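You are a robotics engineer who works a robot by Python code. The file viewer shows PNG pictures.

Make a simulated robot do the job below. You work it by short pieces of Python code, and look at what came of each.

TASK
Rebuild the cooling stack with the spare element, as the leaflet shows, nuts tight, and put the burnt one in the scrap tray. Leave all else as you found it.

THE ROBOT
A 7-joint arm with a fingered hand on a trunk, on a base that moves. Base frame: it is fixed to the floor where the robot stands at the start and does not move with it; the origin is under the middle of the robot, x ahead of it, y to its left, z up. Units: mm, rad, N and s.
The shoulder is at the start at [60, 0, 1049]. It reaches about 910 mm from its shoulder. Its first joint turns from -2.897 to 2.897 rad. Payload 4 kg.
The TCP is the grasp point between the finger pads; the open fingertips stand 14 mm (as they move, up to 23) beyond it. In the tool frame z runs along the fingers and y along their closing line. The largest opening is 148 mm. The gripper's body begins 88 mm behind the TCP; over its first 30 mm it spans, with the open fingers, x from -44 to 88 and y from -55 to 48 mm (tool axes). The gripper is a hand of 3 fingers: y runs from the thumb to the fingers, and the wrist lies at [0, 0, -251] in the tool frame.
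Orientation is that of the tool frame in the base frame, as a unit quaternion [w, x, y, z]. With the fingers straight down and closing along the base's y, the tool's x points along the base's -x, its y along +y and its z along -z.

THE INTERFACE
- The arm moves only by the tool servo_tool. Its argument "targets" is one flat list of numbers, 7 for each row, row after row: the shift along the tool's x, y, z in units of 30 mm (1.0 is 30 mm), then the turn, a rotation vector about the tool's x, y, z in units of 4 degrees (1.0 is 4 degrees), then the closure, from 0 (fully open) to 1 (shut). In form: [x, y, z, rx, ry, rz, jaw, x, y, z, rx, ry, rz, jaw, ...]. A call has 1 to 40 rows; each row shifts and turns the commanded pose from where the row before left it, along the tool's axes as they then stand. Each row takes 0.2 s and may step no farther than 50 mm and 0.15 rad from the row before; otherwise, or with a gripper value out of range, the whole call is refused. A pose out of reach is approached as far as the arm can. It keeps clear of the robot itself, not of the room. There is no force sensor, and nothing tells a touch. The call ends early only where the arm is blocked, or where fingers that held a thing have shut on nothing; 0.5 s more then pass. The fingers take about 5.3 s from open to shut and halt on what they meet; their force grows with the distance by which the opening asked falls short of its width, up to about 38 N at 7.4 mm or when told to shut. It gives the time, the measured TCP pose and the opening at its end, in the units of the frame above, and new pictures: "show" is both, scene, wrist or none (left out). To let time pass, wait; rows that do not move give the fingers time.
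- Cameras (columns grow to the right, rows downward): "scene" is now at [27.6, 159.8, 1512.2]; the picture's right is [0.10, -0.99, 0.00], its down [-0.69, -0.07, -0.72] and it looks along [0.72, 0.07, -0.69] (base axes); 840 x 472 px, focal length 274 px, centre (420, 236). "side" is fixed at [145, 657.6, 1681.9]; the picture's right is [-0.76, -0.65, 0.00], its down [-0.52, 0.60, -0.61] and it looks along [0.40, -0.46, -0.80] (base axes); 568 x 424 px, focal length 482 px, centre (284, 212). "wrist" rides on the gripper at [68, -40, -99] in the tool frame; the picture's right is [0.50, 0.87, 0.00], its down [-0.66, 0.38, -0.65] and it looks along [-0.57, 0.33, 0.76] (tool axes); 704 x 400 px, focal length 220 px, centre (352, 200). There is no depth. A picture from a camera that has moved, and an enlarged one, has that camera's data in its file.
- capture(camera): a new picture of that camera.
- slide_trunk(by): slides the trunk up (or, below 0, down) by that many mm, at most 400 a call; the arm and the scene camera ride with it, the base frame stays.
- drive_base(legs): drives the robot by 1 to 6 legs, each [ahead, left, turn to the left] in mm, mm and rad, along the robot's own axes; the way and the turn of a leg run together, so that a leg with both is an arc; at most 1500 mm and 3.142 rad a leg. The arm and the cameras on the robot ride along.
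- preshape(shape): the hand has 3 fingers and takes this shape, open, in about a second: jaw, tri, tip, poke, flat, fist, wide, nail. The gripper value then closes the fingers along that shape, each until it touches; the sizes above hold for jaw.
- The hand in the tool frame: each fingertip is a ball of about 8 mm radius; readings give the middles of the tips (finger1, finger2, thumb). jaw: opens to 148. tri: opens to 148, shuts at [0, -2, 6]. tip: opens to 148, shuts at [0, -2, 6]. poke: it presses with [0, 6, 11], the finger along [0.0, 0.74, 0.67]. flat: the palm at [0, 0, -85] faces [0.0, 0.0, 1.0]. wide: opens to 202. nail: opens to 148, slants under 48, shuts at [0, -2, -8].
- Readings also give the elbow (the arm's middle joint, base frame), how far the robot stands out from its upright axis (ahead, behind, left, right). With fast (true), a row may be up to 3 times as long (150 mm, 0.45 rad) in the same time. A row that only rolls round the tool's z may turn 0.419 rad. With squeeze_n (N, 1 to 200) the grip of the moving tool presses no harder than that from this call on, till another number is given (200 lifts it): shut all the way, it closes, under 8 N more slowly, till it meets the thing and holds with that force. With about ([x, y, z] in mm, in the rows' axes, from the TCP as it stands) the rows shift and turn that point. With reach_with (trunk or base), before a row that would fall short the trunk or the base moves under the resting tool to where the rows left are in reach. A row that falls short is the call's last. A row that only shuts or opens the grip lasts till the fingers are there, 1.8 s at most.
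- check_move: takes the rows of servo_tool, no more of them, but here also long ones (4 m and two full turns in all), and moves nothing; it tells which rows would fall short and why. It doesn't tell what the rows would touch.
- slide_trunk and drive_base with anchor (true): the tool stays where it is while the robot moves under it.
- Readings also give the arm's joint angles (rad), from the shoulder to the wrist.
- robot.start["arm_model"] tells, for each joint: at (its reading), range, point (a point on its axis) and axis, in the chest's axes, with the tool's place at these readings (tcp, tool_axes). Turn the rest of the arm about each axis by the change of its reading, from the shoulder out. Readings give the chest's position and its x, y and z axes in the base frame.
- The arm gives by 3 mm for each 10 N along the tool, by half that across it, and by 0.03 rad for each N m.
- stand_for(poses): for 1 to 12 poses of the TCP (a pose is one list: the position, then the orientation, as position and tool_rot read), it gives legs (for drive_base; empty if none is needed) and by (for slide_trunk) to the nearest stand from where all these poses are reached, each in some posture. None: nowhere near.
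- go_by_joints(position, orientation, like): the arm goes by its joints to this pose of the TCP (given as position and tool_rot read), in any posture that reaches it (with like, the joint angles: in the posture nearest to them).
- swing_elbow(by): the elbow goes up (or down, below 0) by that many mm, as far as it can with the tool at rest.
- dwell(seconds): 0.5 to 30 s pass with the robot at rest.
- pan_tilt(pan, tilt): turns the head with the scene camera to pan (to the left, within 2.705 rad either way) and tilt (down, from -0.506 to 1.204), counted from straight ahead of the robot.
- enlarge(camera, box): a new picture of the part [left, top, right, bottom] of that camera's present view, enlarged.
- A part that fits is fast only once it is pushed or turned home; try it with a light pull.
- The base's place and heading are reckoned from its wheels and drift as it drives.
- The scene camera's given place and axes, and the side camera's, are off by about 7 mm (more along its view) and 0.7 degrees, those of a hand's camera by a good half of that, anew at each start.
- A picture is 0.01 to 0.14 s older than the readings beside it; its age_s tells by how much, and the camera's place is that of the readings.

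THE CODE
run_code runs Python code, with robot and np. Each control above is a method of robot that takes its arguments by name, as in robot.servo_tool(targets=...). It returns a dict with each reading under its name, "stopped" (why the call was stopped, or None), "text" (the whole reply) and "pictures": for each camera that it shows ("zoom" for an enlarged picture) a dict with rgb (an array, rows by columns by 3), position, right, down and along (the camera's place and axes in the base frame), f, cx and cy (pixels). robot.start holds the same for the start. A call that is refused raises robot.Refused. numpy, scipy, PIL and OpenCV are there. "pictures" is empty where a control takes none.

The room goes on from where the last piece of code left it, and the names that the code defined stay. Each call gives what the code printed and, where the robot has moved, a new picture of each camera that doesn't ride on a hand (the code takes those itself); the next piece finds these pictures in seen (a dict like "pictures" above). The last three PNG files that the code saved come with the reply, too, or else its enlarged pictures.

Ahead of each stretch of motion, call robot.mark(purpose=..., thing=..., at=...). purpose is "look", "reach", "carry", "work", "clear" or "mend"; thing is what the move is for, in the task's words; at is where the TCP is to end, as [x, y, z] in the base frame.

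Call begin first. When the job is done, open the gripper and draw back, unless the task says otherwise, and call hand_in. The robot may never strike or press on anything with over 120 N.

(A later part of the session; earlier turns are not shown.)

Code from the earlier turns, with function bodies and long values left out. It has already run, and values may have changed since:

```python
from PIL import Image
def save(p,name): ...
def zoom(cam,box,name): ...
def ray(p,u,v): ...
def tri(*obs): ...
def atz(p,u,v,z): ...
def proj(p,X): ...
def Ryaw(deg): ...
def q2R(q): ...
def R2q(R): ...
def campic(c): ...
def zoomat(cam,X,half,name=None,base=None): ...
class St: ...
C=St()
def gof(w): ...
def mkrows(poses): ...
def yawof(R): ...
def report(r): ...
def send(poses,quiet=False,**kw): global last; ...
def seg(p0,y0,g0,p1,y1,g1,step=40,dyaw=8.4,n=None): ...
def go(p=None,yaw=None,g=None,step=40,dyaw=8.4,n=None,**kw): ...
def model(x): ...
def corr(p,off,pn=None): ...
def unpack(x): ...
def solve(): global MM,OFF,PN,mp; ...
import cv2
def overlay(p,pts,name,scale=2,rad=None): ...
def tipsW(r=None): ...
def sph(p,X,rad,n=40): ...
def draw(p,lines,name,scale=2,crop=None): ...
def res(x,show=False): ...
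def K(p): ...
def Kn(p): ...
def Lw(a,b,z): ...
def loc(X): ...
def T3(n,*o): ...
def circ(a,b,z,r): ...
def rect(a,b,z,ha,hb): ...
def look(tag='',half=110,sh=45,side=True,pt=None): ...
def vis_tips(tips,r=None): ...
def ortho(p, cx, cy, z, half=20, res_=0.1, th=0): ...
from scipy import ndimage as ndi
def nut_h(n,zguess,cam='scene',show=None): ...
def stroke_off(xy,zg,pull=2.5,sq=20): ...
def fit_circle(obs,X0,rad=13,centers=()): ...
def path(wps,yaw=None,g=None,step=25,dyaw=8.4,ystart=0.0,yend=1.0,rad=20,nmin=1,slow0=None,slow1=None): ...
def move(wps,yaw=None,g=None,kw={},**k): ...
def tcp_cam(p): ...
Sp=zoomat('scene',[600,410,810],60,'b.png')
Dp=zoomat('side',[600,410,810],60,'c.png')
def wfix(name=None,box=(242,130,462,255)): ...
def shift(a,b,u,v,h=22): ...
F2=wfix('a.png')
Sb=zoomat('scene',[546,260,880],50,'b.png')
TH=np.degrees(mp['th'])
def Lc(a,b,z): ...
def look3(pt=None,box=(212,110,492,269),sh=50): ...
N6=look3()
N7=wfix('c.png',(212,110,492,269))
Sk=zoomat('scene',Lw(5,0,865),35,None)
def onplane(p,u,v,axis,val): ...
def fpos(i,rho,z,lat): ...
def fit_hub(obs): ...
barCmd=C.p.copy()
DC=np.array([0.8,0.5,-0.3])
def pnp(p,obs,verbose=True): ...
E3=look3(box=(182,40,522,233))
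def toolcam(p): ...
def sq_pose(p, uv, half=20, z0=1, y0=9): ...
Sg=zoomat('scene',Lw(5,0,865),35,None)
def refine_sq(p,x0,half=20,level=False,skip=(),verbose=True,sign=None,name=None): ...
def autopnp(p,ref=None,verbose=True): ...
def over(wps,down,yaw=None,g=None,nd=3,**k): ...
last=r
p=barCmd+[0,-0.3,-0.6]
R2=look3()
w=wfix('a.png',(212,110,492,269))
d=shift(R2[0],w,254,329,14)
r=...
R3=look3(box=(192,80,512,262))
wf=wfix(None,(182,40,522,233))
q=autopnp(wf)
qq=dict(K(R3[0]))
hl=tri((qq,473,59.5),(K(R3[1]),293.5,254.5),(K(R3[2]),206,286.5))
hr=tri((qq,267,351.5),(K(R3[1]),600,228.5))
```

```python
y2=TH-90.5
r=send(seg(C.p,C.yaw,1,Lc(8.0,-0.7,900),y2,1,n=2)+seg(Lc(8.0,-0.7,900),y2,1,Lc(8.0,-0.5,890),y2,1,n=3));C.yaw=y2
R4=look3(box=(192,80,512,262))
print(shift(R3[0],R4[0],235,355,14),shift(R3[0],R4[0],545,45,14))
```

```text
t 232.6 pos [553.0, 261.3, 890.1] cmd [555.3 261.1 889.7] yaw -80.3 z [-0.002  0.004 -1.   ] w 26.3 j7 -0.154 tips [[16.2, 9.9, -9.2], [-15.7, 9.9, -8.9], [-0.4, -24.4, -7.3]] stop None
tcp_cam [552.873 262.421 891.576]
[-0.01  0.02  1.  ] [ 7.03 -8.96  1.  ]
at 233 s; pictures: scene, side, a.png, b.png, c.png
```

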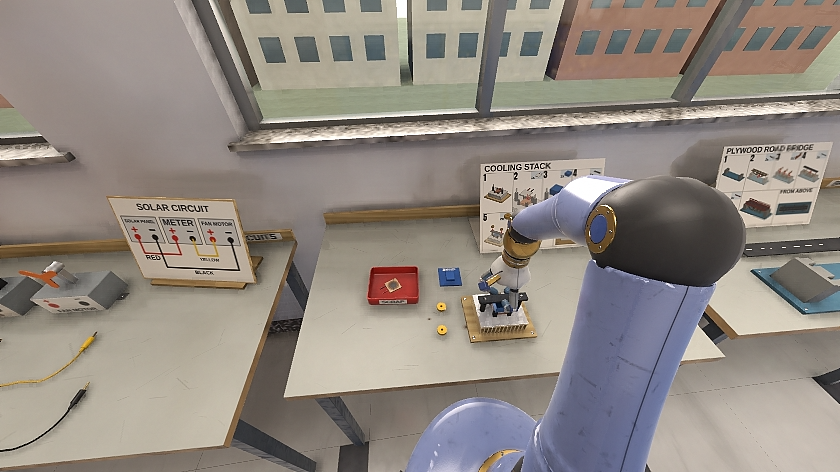

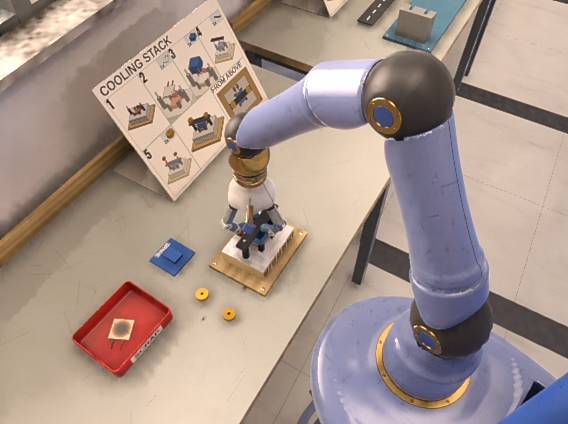

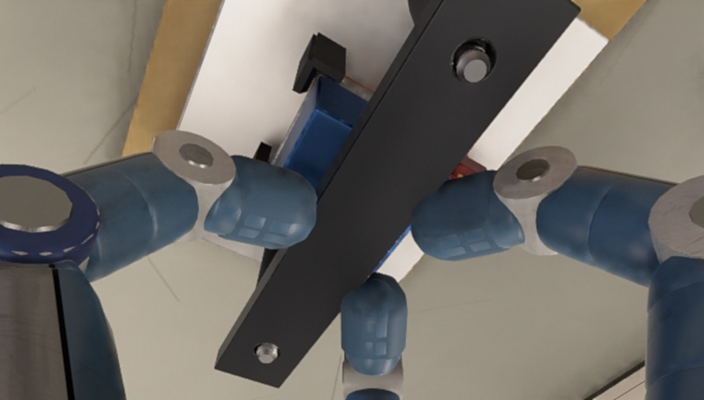

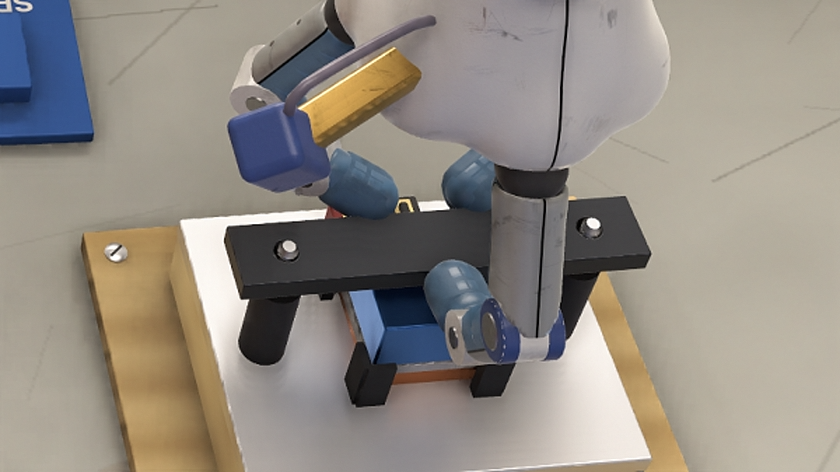

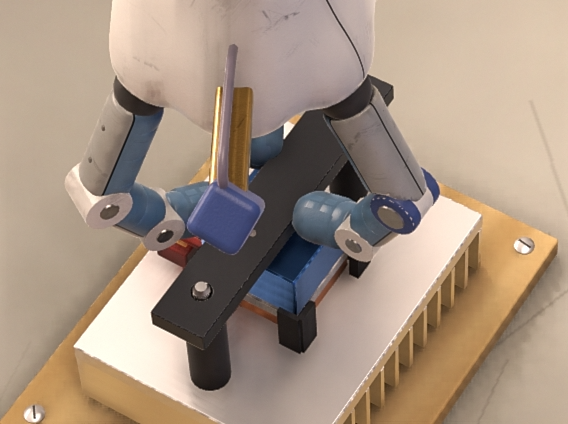

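```python
p=Lc(7.8,-0.3,879.4)
r=send(seg(C.p,C.yaw,1,p,C.yaw,1,n=3)+[(p,C.R,1.0)])
R5=wfix(None,(192,80,512,262));print(shift(R3[0],R5,235,355,14))
robot.mark(purpose='clear',thing='clamp bar',at=Lc(7.8,0,938).tolist())
r=send([(p,C.R,0.69)]+[(p+[0,0,dz],C.R,0.69) for dz in (8,20,40,60)])
robot.mark(purpose='reach',thing='right nut',at=[557,415.5,815.5])
r=robot.preshape(shape='jaw');last=r;C.g=0.0
pn=atz(K(Sp),402,324,816.5);pn2=atz(K(Dp),316.5,272,816.5);print(pn,pn2)
pnR=np.array([557.9,416.3,0])+DC
r=over([[pnR[0],pnR[1],939],[pnR[0],pnR[1],855]],[pnR[0],pnR[1],836],yaw=5,g=0.72,nd=2,step=20,rad=30,nmin=18)
T1=look3(box=(242,130,462,255));Sb3=zoomat('scene',[546,260,880],50,None); Db3=zoomat('side',[546,260,880],50,'c.png')
```

```text
t 233.6 pos [553.3, 262.0, 882.3] cmd [555.1 261.2 879.1] yaw -80.3 z [-0.002  0.004 -1.   ] w 27.9 j7 -0.15 tips [[15.8, 9.1, -9.9], [-15.2, 9.2, -9.4], [0.0, -23.5, -9.6]] stop None
[-3.11  9.79  0.99]
t 235.9 pos [554.8, 261.4, 941.5] cmd [555.1 261.2 939.1] yaw -80.3 z [-0.002  0.004 -1.   ] w 47.6 j7 -0.171 tips [[26.7, 15.3, -8.1], [-26.6, 15.6, -7.4], [-0.8, -31.2, -7.9]] stop None
[558.364 417.16  816.5  ] [558.872 417.88  816.5  ]
t 241.2 pos [555.4, 416.3, 836.7] cmd [558.7 416.8 836. ] yaw 5.3 z [-0.006 -0.    -1.   ] w 41.3 j7 -1.038 tips [[24.4, 14.8, 6.2], [-25.1, 14.2, 6.1], [0.3, -29.5, 6.1]] stop None
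tcp_cam [554.984 416.72  836.841]
at 241 s; pictures: scene, side, a.png, b.png, c.png
```

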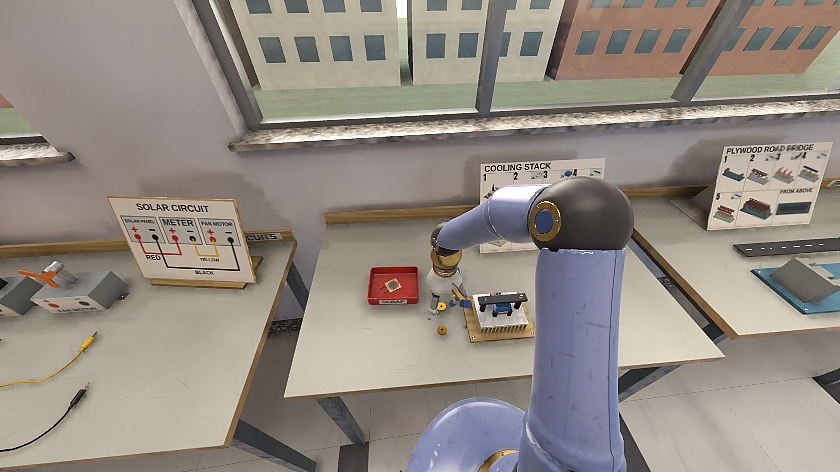

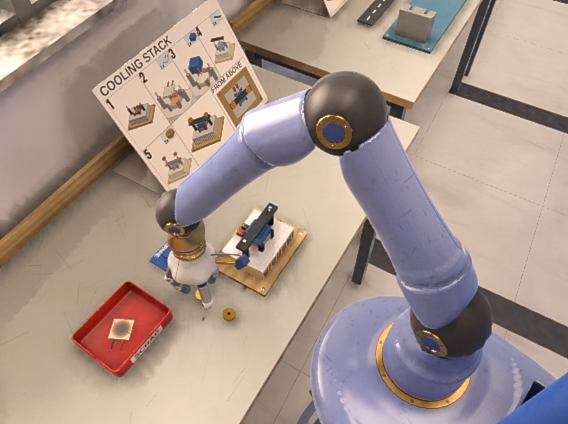

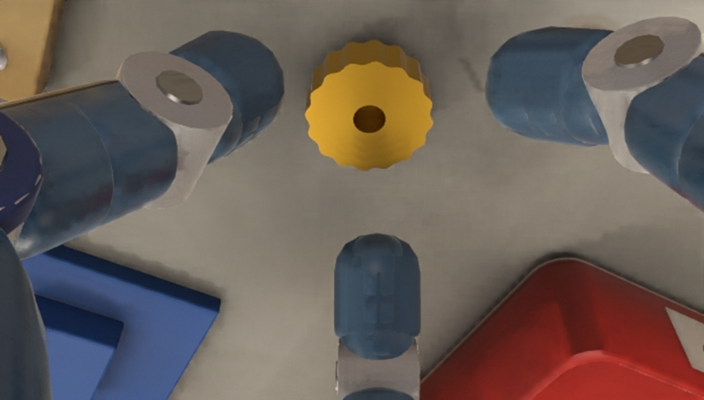

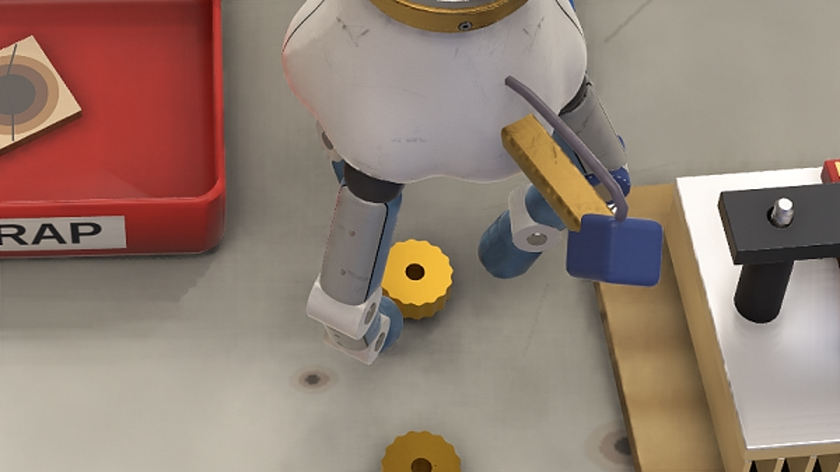

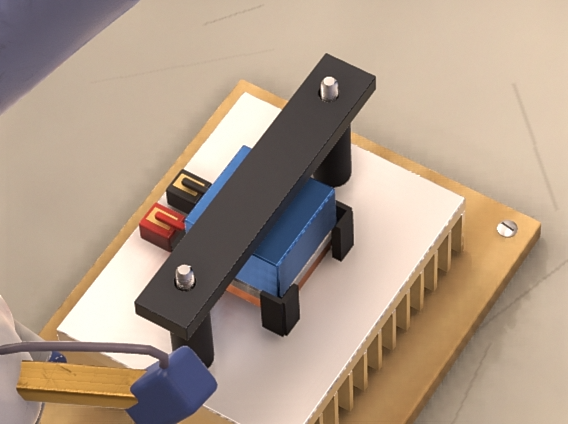

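```python
Sz=zoomat('scene',[546,260,885],42,None); Dz=zoomat('side',[546,260,885],42,None)
L_=[rect(0,0,890.5,11,64)]
draw(K(Sz),L_,'a.png',scale=2);draw(K(Dz),L_,'b.png',scale=2.5);draw(K(Sb),L_,'c.png',scale=2)
```

```text
at 241 s; pictures: a.png, b.png, c.png
```

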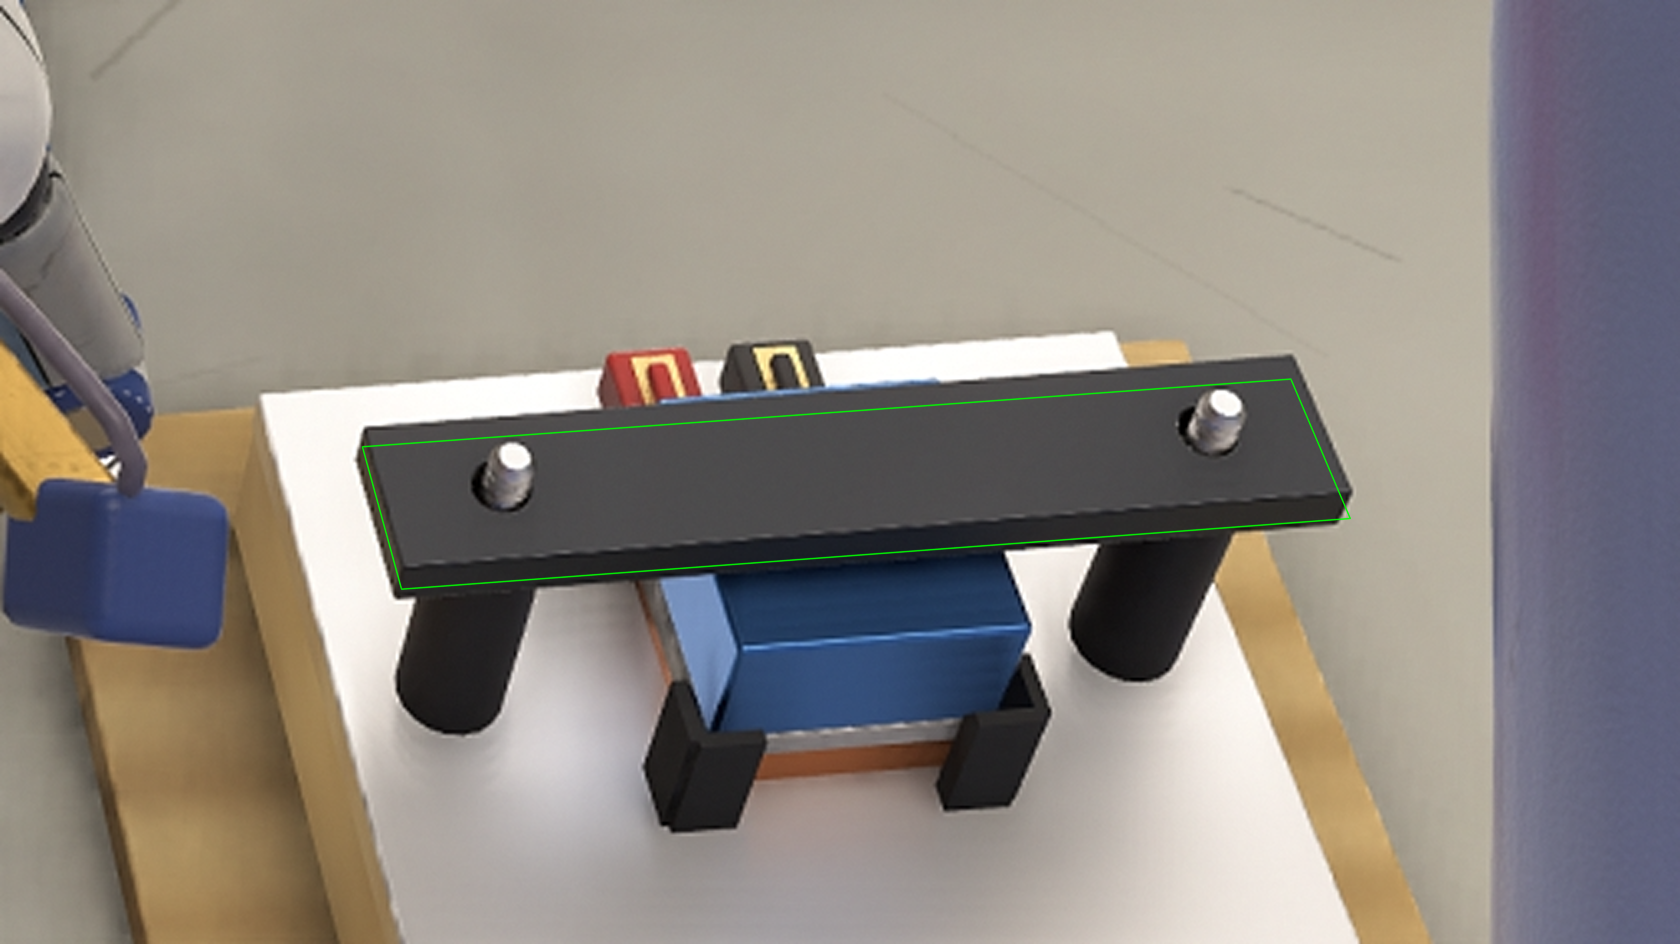

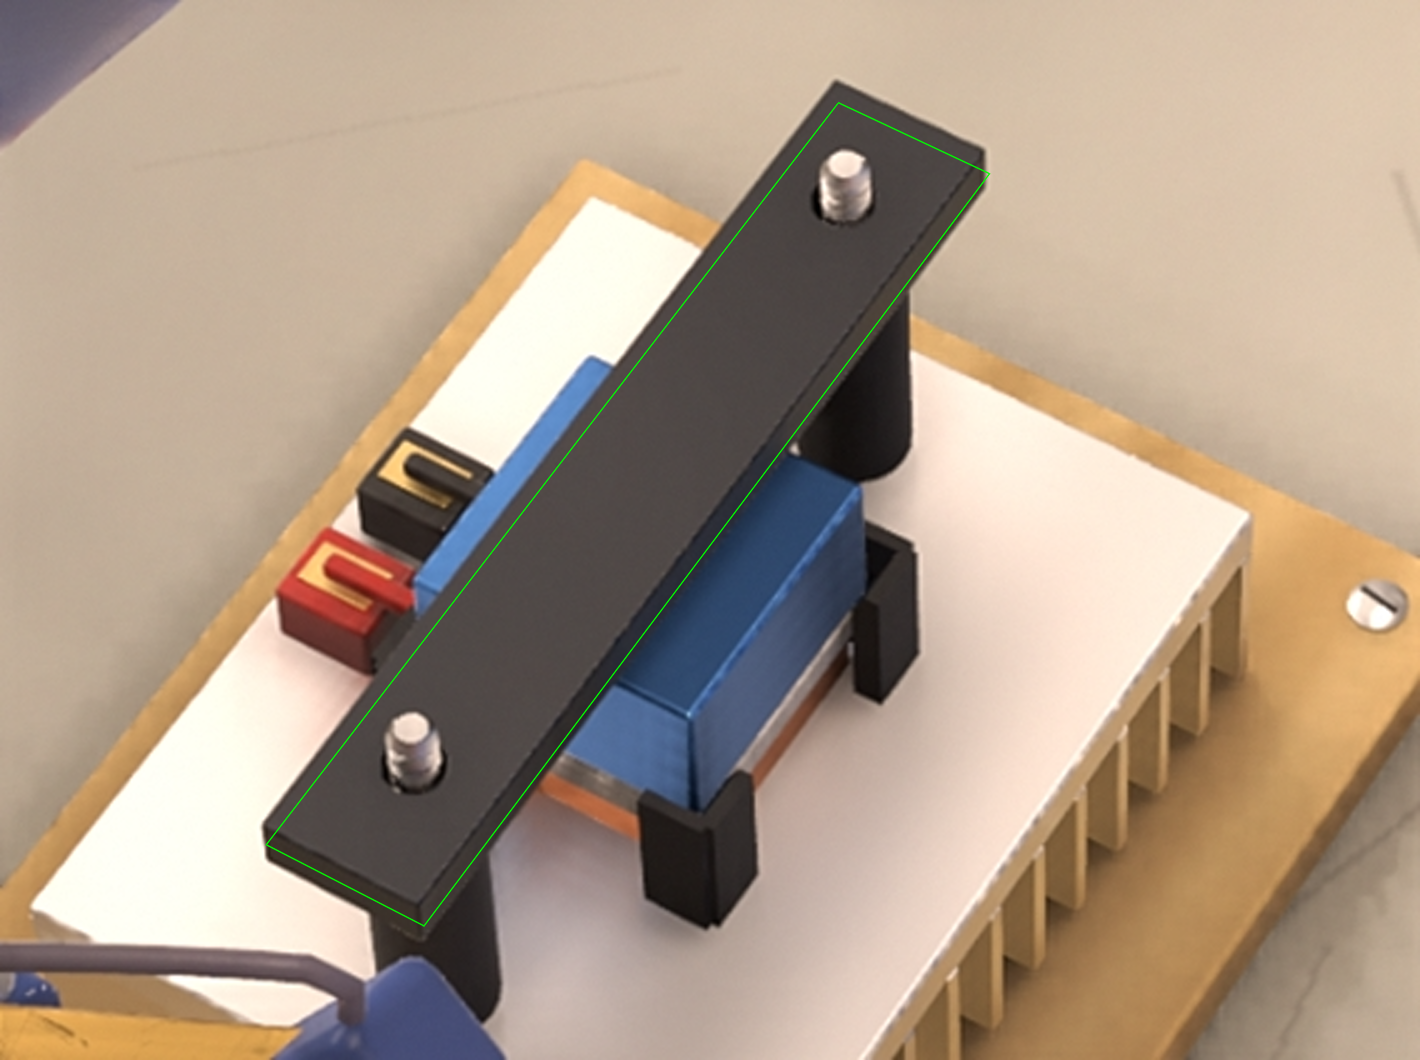

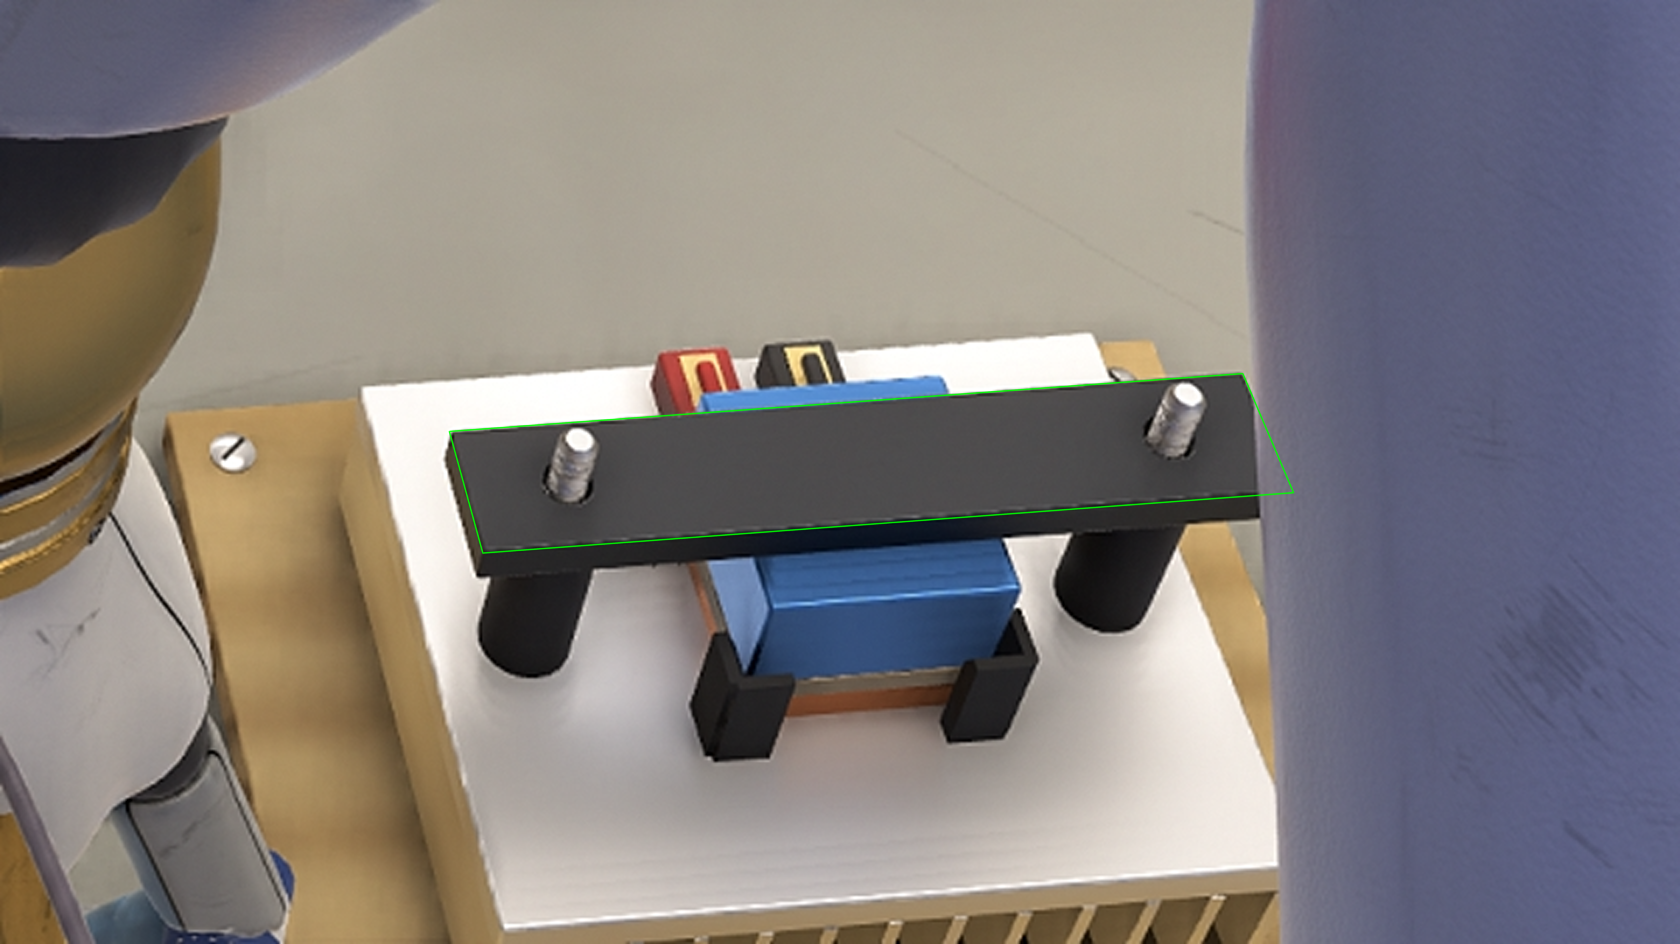

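```python
ks,kd=K(Sz),K(Dz)
for n,a,b in (('holeL',(503,485),(415,765)),('holeR',(1209,428),(844,201)),('FL',(366,427),(264,824)),('NL',(406,567),(421,903)),('NR',(1353,491),(985,149)),('FR',(1293,354),(836,80))):
    X,e=tri((ks,a[0]/2,a[1]/2),(kd,b[0]/2.5,b[1]/2.5));print(n,np.round(loc(X),1),e,[np.round(loc(atz(p,*uv,896))[:2],1) for p,uv in((ks,np.array(a)/2),(kd,np.array(b)/2.5))])
save(R5,'a.png')
im=Image.fromarray(Sg['rgb']).crop((150,170,310,380)).resize((640,840),Image.BICUBIC);im2=Image.fromarray(E3[0]['rgb']).crop((470,100,630,310)).resize((640,840),Image.BICUBIC)
Image.fromarray((255*(np.hstack([np.array(im),np.array(im2)])/255.)**0.6).astype(np.uint8)).save('b.png')
print('shoulder top',onplane(K(Sk),473/2,484/2,0,-3))
```

```text
holeL [  0.   48.6 895.9] [0.1, 0.1] [array([ 0.1, 48.5]), array([-0.1, 48.7])]
holeR [ -0.8 -46.2 898.4] [0.2, 0.2] [array([  0.9, -47.6]), array([  0. , -47.6])]
FL [ 10.6  64.4 895.8] [0.0, 0.0] [array([10.5, 64.4]), array([10.5, 64.5])]
NL [-11.2  64.3 896. ] [0.0, 0.0] [array([-11.1,  64.3]), array([-11.2,  64.3])]
NR [-11.5 -62.1 898. ] [0.0, 0.0] [array([-10.3, -63.1]), array([-10.7, -63.4])]
FR [  9.8 -61.7 898.4] [0.0, 0.0] [array([ 11.3, -62.9]), array([ 10.8, -63.3])]
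shoulder top [ -3.   48.6 889.2]
at 241 s; pictures: a.png, b.png
```

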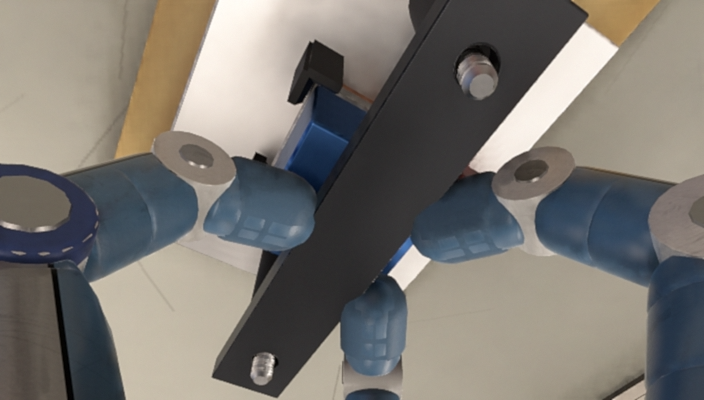

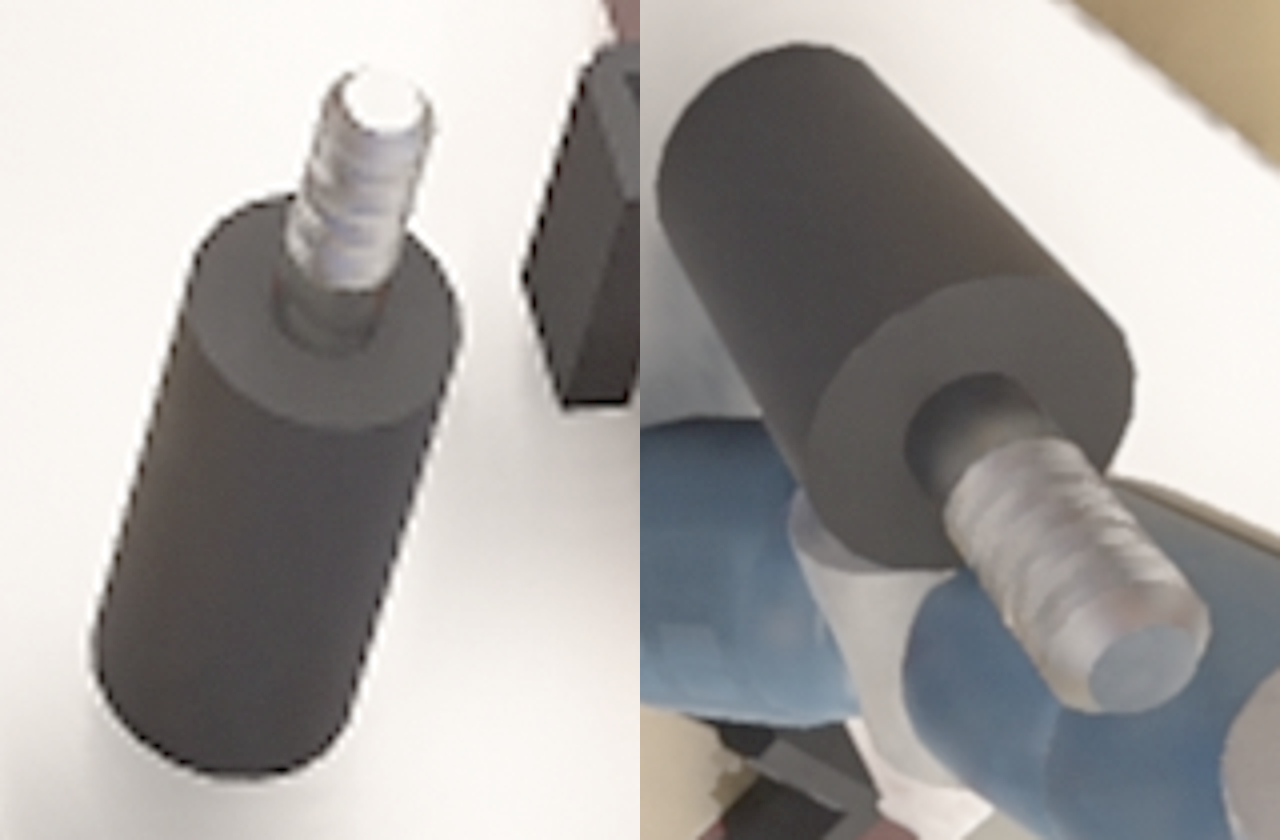

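```python
robot.mark(purpose='mend',thing='clamp bar',at=Lc(0,39,902).tolist())
r=over([[C.p[0],C.p[1],940],Lc(0.5,45,940),Lc(0.5,45,922)],Lc(0.5,45,902),yaw=TH+60,nd=3,step=32,rad=20)
U1=look3(pt=Lw(0,20,890));print(loc(last['position']),loc(tcp_cam(U1[0])[0]))
```

```text
t 244.0 pos [538.2, 306.7, 902.4] cmd [540.  304.6 901.7] yaw 70.2 z [-0.002  0.006 -1.   ] w 41.8 j7 -2.423 tips [[24.4, 14.8, 6.2], [-25.1, 14.2, 6.1], [0.3, -29.5, 6.1]] stop None
tcp_cam [538.251 304.311 901.774]
[ -0.057  47.774 902.4  ] [ -0.423  45.413 901.774]
at 244 s; pictures: scene, side, a.png, b.png, c.png
```

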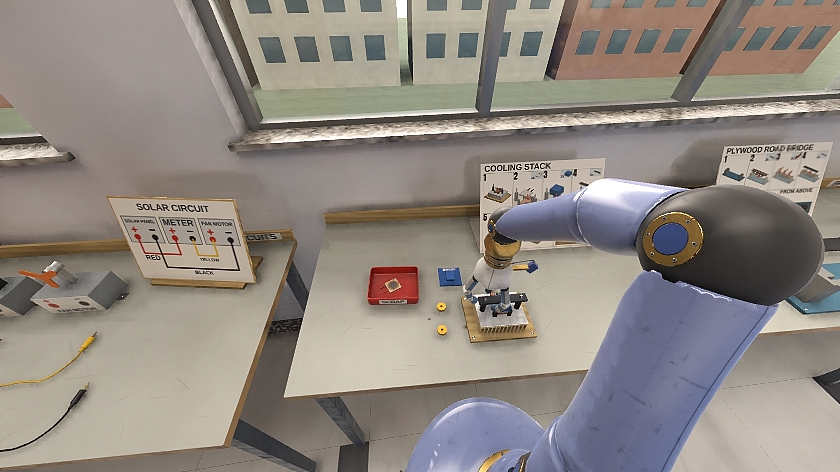

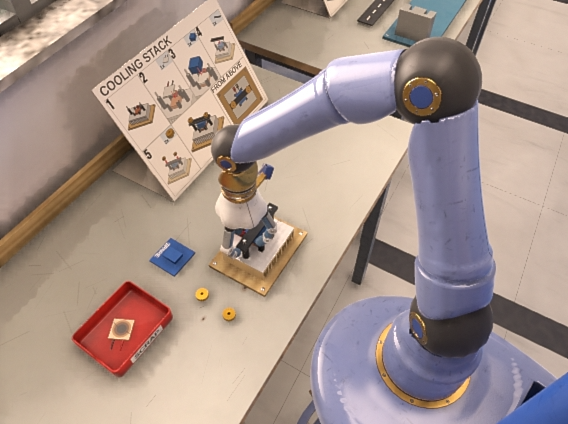

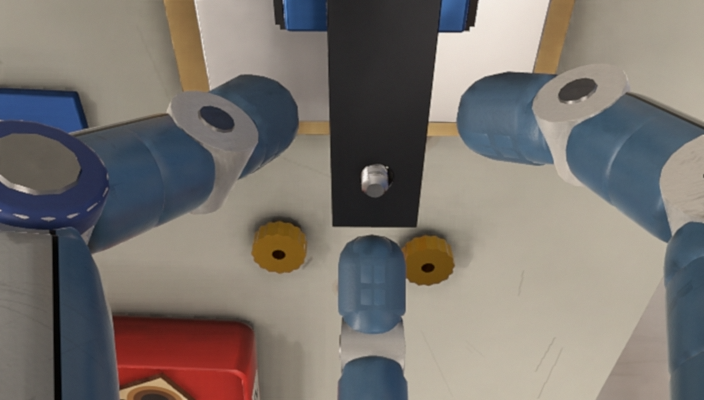

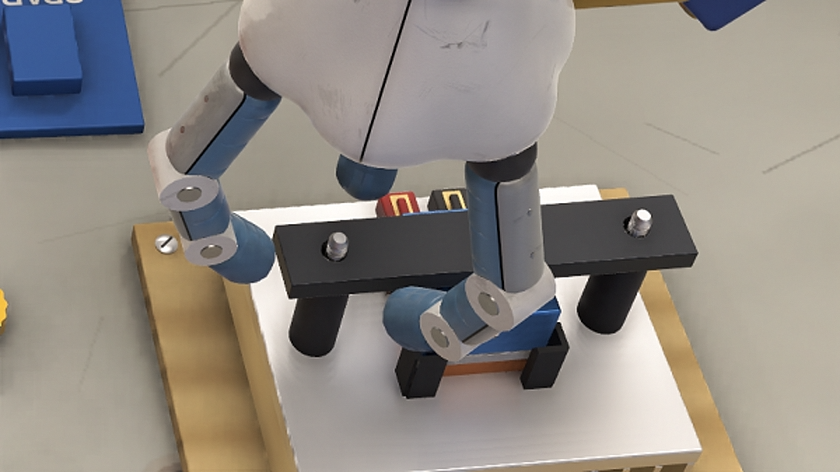

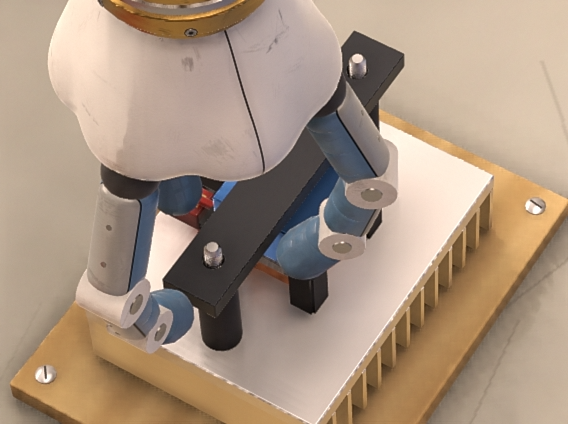

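```python
def sfix(cam,box,name=None):
    p=robot.enlarge(camera=cam,box=list(box))['pictures']['zoom'];p['cam']=cam
    if name: save(p,name)
    return p
BOX=(455,276,555,332)
s_ref=sfix('scene',BOX); kq=K(s_ref)
cL=proj(kq,Lw(-11.2,64.3,896));cR=proj(kq,Lw(-11,-63,897))
for a,b,n in ((1.2,40.5,4),(1.5,39.3,2),(1.8,38.1,2),(2.0,37.0,2)):
    r=go(Lc(a,b,902),n=n,quiet=True)
    s=sfix('scene',BOX,'b.png');d1,d2=shift(s_ref,s,*cL,12),shift(s_ref,s,*cR,12);print(b,np.round(loc(last['position']),1),d1,d2)
    if d1[1]>4 or d2[1]>4: break
U2=look3(pt=Lw(0,20,890))
```

```text
40.5 [ -0.1  42.3 902.4] [ 0.99 10.29  0.99] [-2.86  7.54  0.99]
tcp_cam [538.586 301.253 903.253]
at 245 s; pictures: scene, side, a.png, b.png, c.png
```

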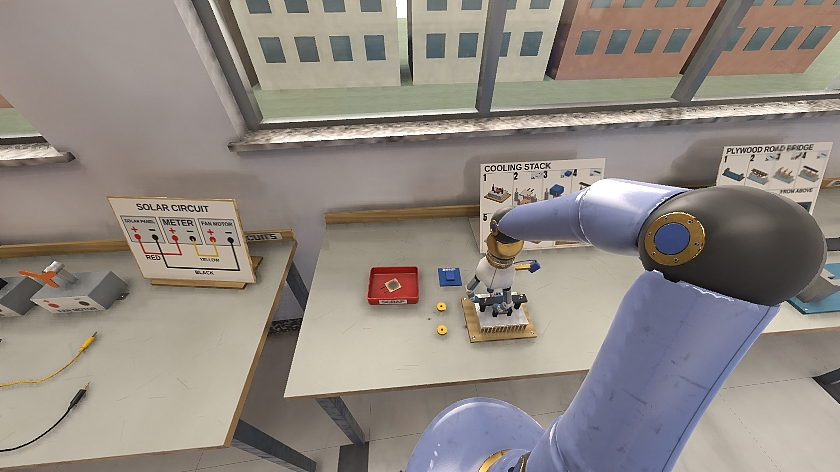

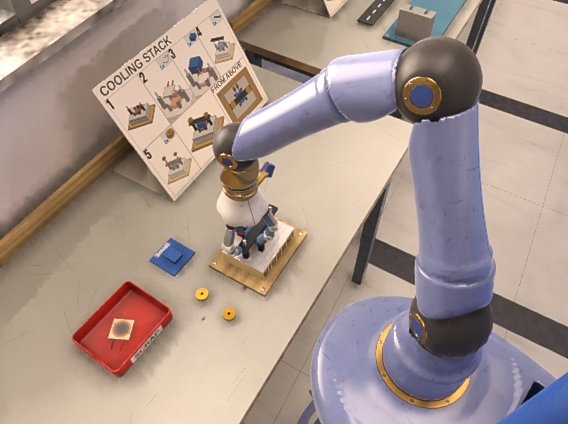

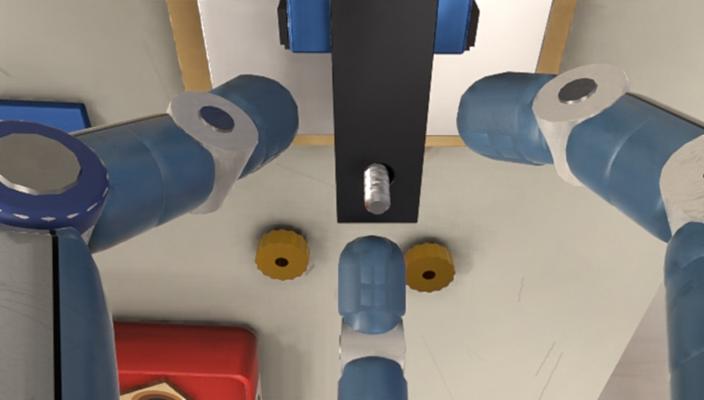

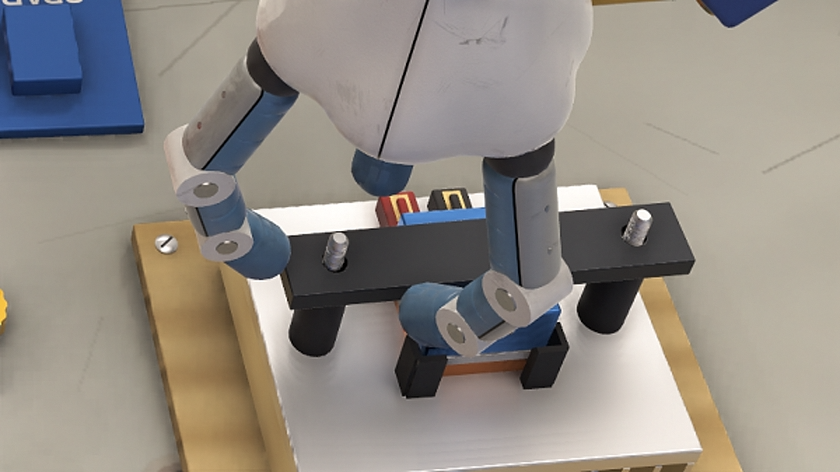

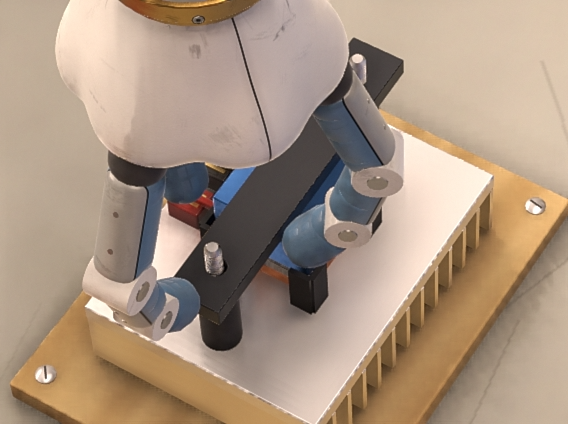

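```python
robot.mark(purpose='reach',thing='right nut',at=[558,416.5,815.5])
print('nut by wrist',atz(K(T1[0]),369.5,119,816.5))
pnR=np.array([558.0,416.5,0])+DC+[0.8,0,0]
r=over([[C.p[0],C.p[1],938],[pnR[0],pnR[1],938],[pnR[0],pnR[1],850]],[pnR[0],pnR[1],832],nd=2,step=30,slow0=14,rad=14)
T2=look3(box=(242,130,462,255))
Sz=zoomat('scene',[546,260,885],42,None); Dz=zoomat('side',[546,260,885],42,None)
L_=[rect(0,0,890.5,11,64)]
draw(K(Sz),L_,'b.png',scale=1.5);draw(K(Dz),L_,'c.png',scale=2)
def nut_tool(p,z0=2,R=12.6,name=None,verbose=True):
    """nut's top face in the tool frame from its hole and its knurled outline"""
    q=toolcam(p); x=np.array([0,0,z0,0,0.]); f_=ndi.gaussian_filter(p['rgb'].astype(float),(.7,.7,0))
    Y=np.clip(f_[...,0]-f_[...,2],0,None)
    c=proj(q,x[:3]);yy,xx=np.mgrid[:Y.shape[0],:Y.shape[1]];rr=np.hypot(xx-c[0],yy-c[1])
    ref=np.median(f_[...,0][(rr<40)&(Y>40)]);face=(Y>35)&(f_[...,0]>0.78*ref)&(f_[...,0]<1.35*ref)&(rr<95)
    holes=ndi.binary_fill_holes(face)&~face;holes=ndi.binary_opening(ndi.binary_fill_holes(ndi.binary_closing(holes,iterations=3)),iterations=2)
    lab,k=ndi.label(holes);sz=ndi.sum(holes,lab,range(1,k+1));hull=cv2.convexHull(np.argwhere(lab==np.argmax(sz)+1)[:,::-1].astype(np.int32));mm=cv2.moments(hull)
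    u,v=mm['m10']/mm['m00']+.5,mm['m01']/mm['m00']+.5
    X=atz(q,u,v,z0)
    if verbose: print('hole px',round(u,1),round(v,1),'tool',np.round(X,2))
    return X
nut_tool(T2[0],z0=tcp_cam(T2[0])[0][2]-816.5);nut_tool(F2,z0=-1.5)
```

```text
nut by wrist [558.179 416.523 816.5  ]
t 248.1 pos [557.2, 418.7, 833.5] cmd [559.6 417.  832. ] yaw 70.4 z [-0.002 -0.001 -1.   ] w 41.8 j7 -2.026 tips [[24.4, 14.8, 6.2], [-25.1, 14.2, 6.1], [0.3, -29.5, 6.1]] stop None
tcp_cam [556.442 416.929 832.646]
hole px 371.3 116.4 tool [-0.35 -1.94 16.15]
hole px 385.2 175.4 tool [-0.35  0.63 -1.5 ]
at 248 s; pictures: scene, side, a.png, b.png, c.png
```

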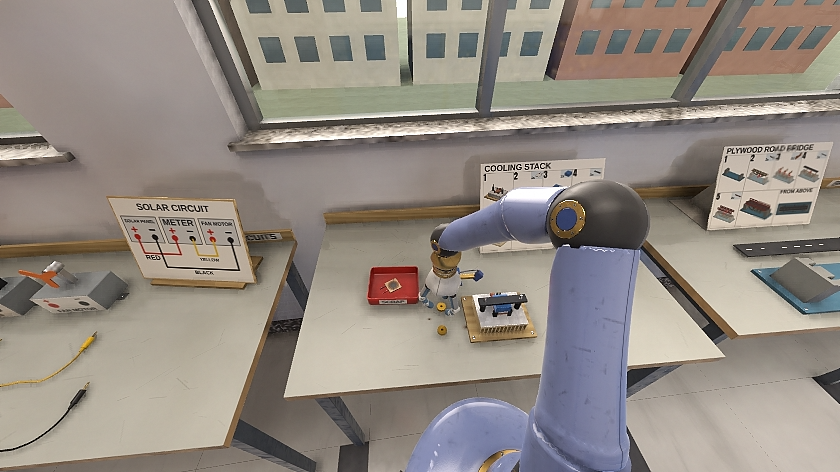

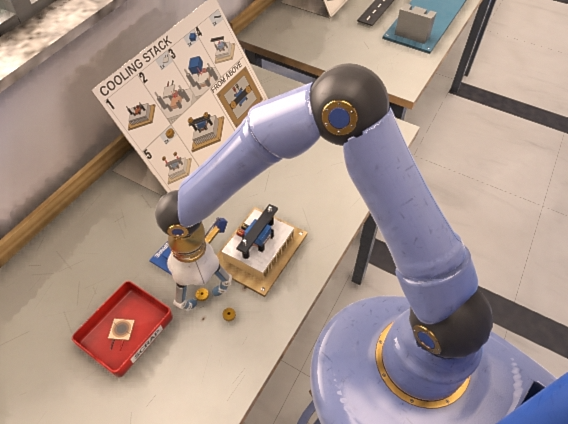

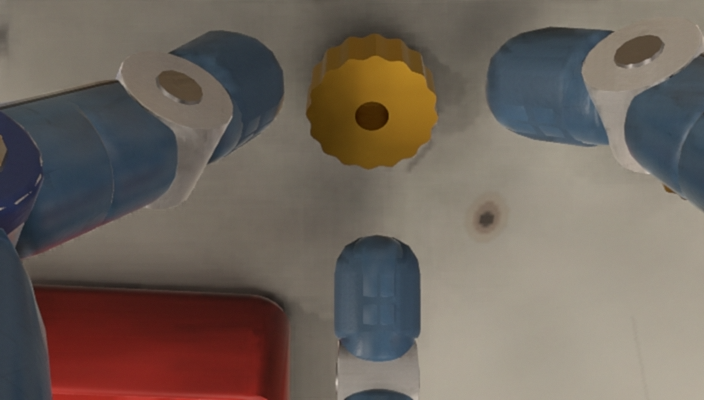

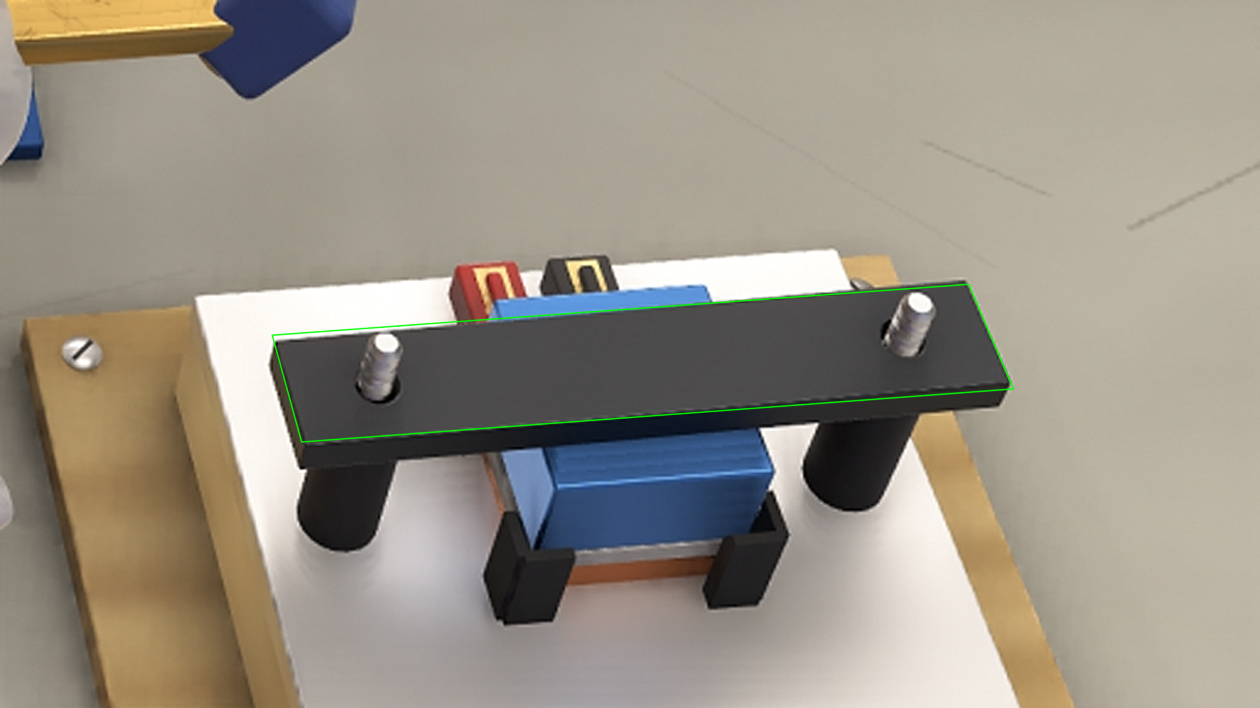

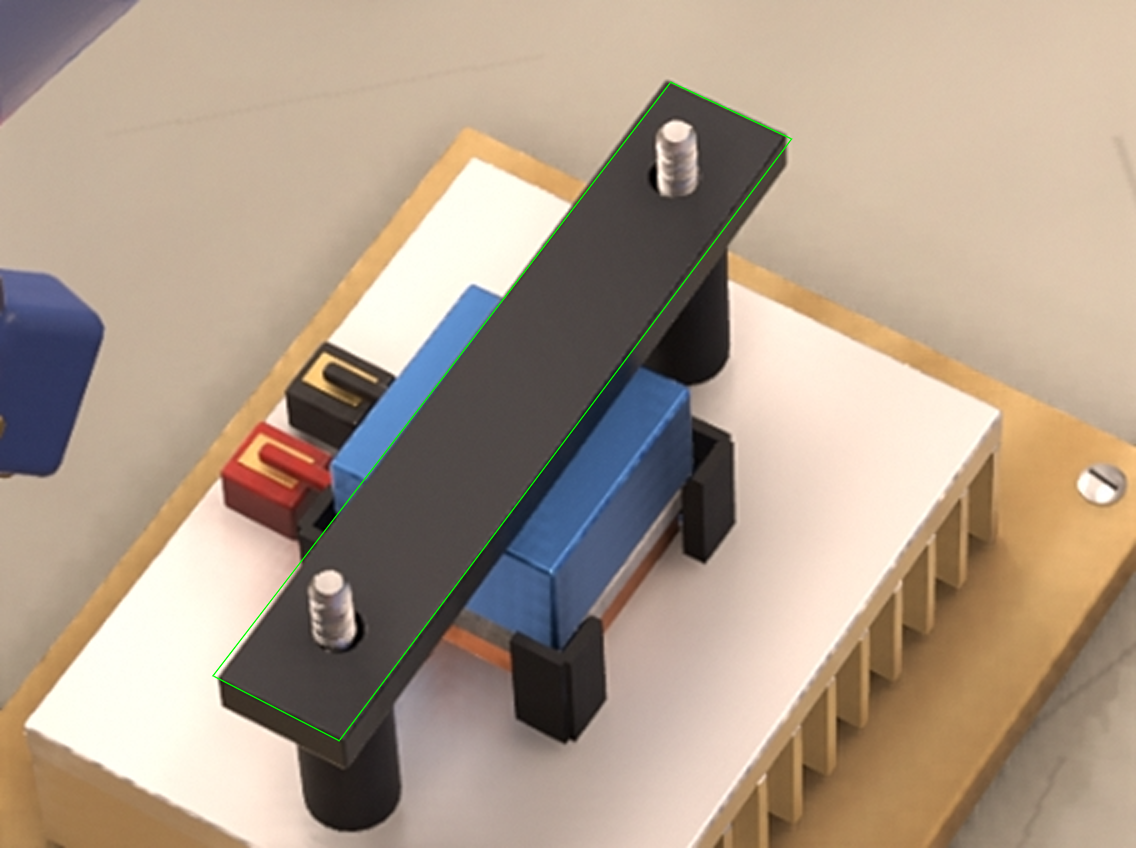

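```python
p=np.array([C.p[0]+1.3,C.p[1]-0.3,815.3])
r=send(seg(C.p,C.yaw,C.g,p,C.yaw,0.75,n=3)+[(p,C.R,0.75),(p,C.R,1.0)],squeeze_n=7)
T3=look3(box=(242,130,462,255));nut_tool(T3[0],z0=-0.5)
robot.mark(purpose='carry',thing='right nut',at=[555,212.3,908])
r=go(C.p+[0,0,15],n=2)
T4=look3(box=(242,130,462,255));nut_tool(T4[0],z0=-0.5)
```

```text
t 250.3 pos [558.2, 417.2, 816.2] cmd [560.9 416.7 815.3] yaw 70.4 z [ 0.  0. -1.] w 18.7 j7 -2.005 tips [[15.5, 8.6, 5.5], [-16.3, 9.1, 6.2], [0.1, -15.7, 5.4]] stop None
tcp_cam [557.685 417.57  815.923]
hole px 387.8 177.2 tool [-1.08  1.67 -0.5 ]
t 251.1 pos [556.9, 417.6, 830.3] cmd [560.9 416.7 830.3] yaw 70.4 z [ 0.  0. -1.] w 18.7 j7 -2.023 tips [[15.5, 8.6, 5.5], [-16.3, 9.1, 6.2], [0.1, -15.7, 5.4]] stop None
tcp_cam [557.164 418.107 832.24 ]
hole px 387.6 177.6 tool [-1.17  1.69 -0.5 ]
at 251 s; pictures: scene, side, a.png, b.png, c.png
```

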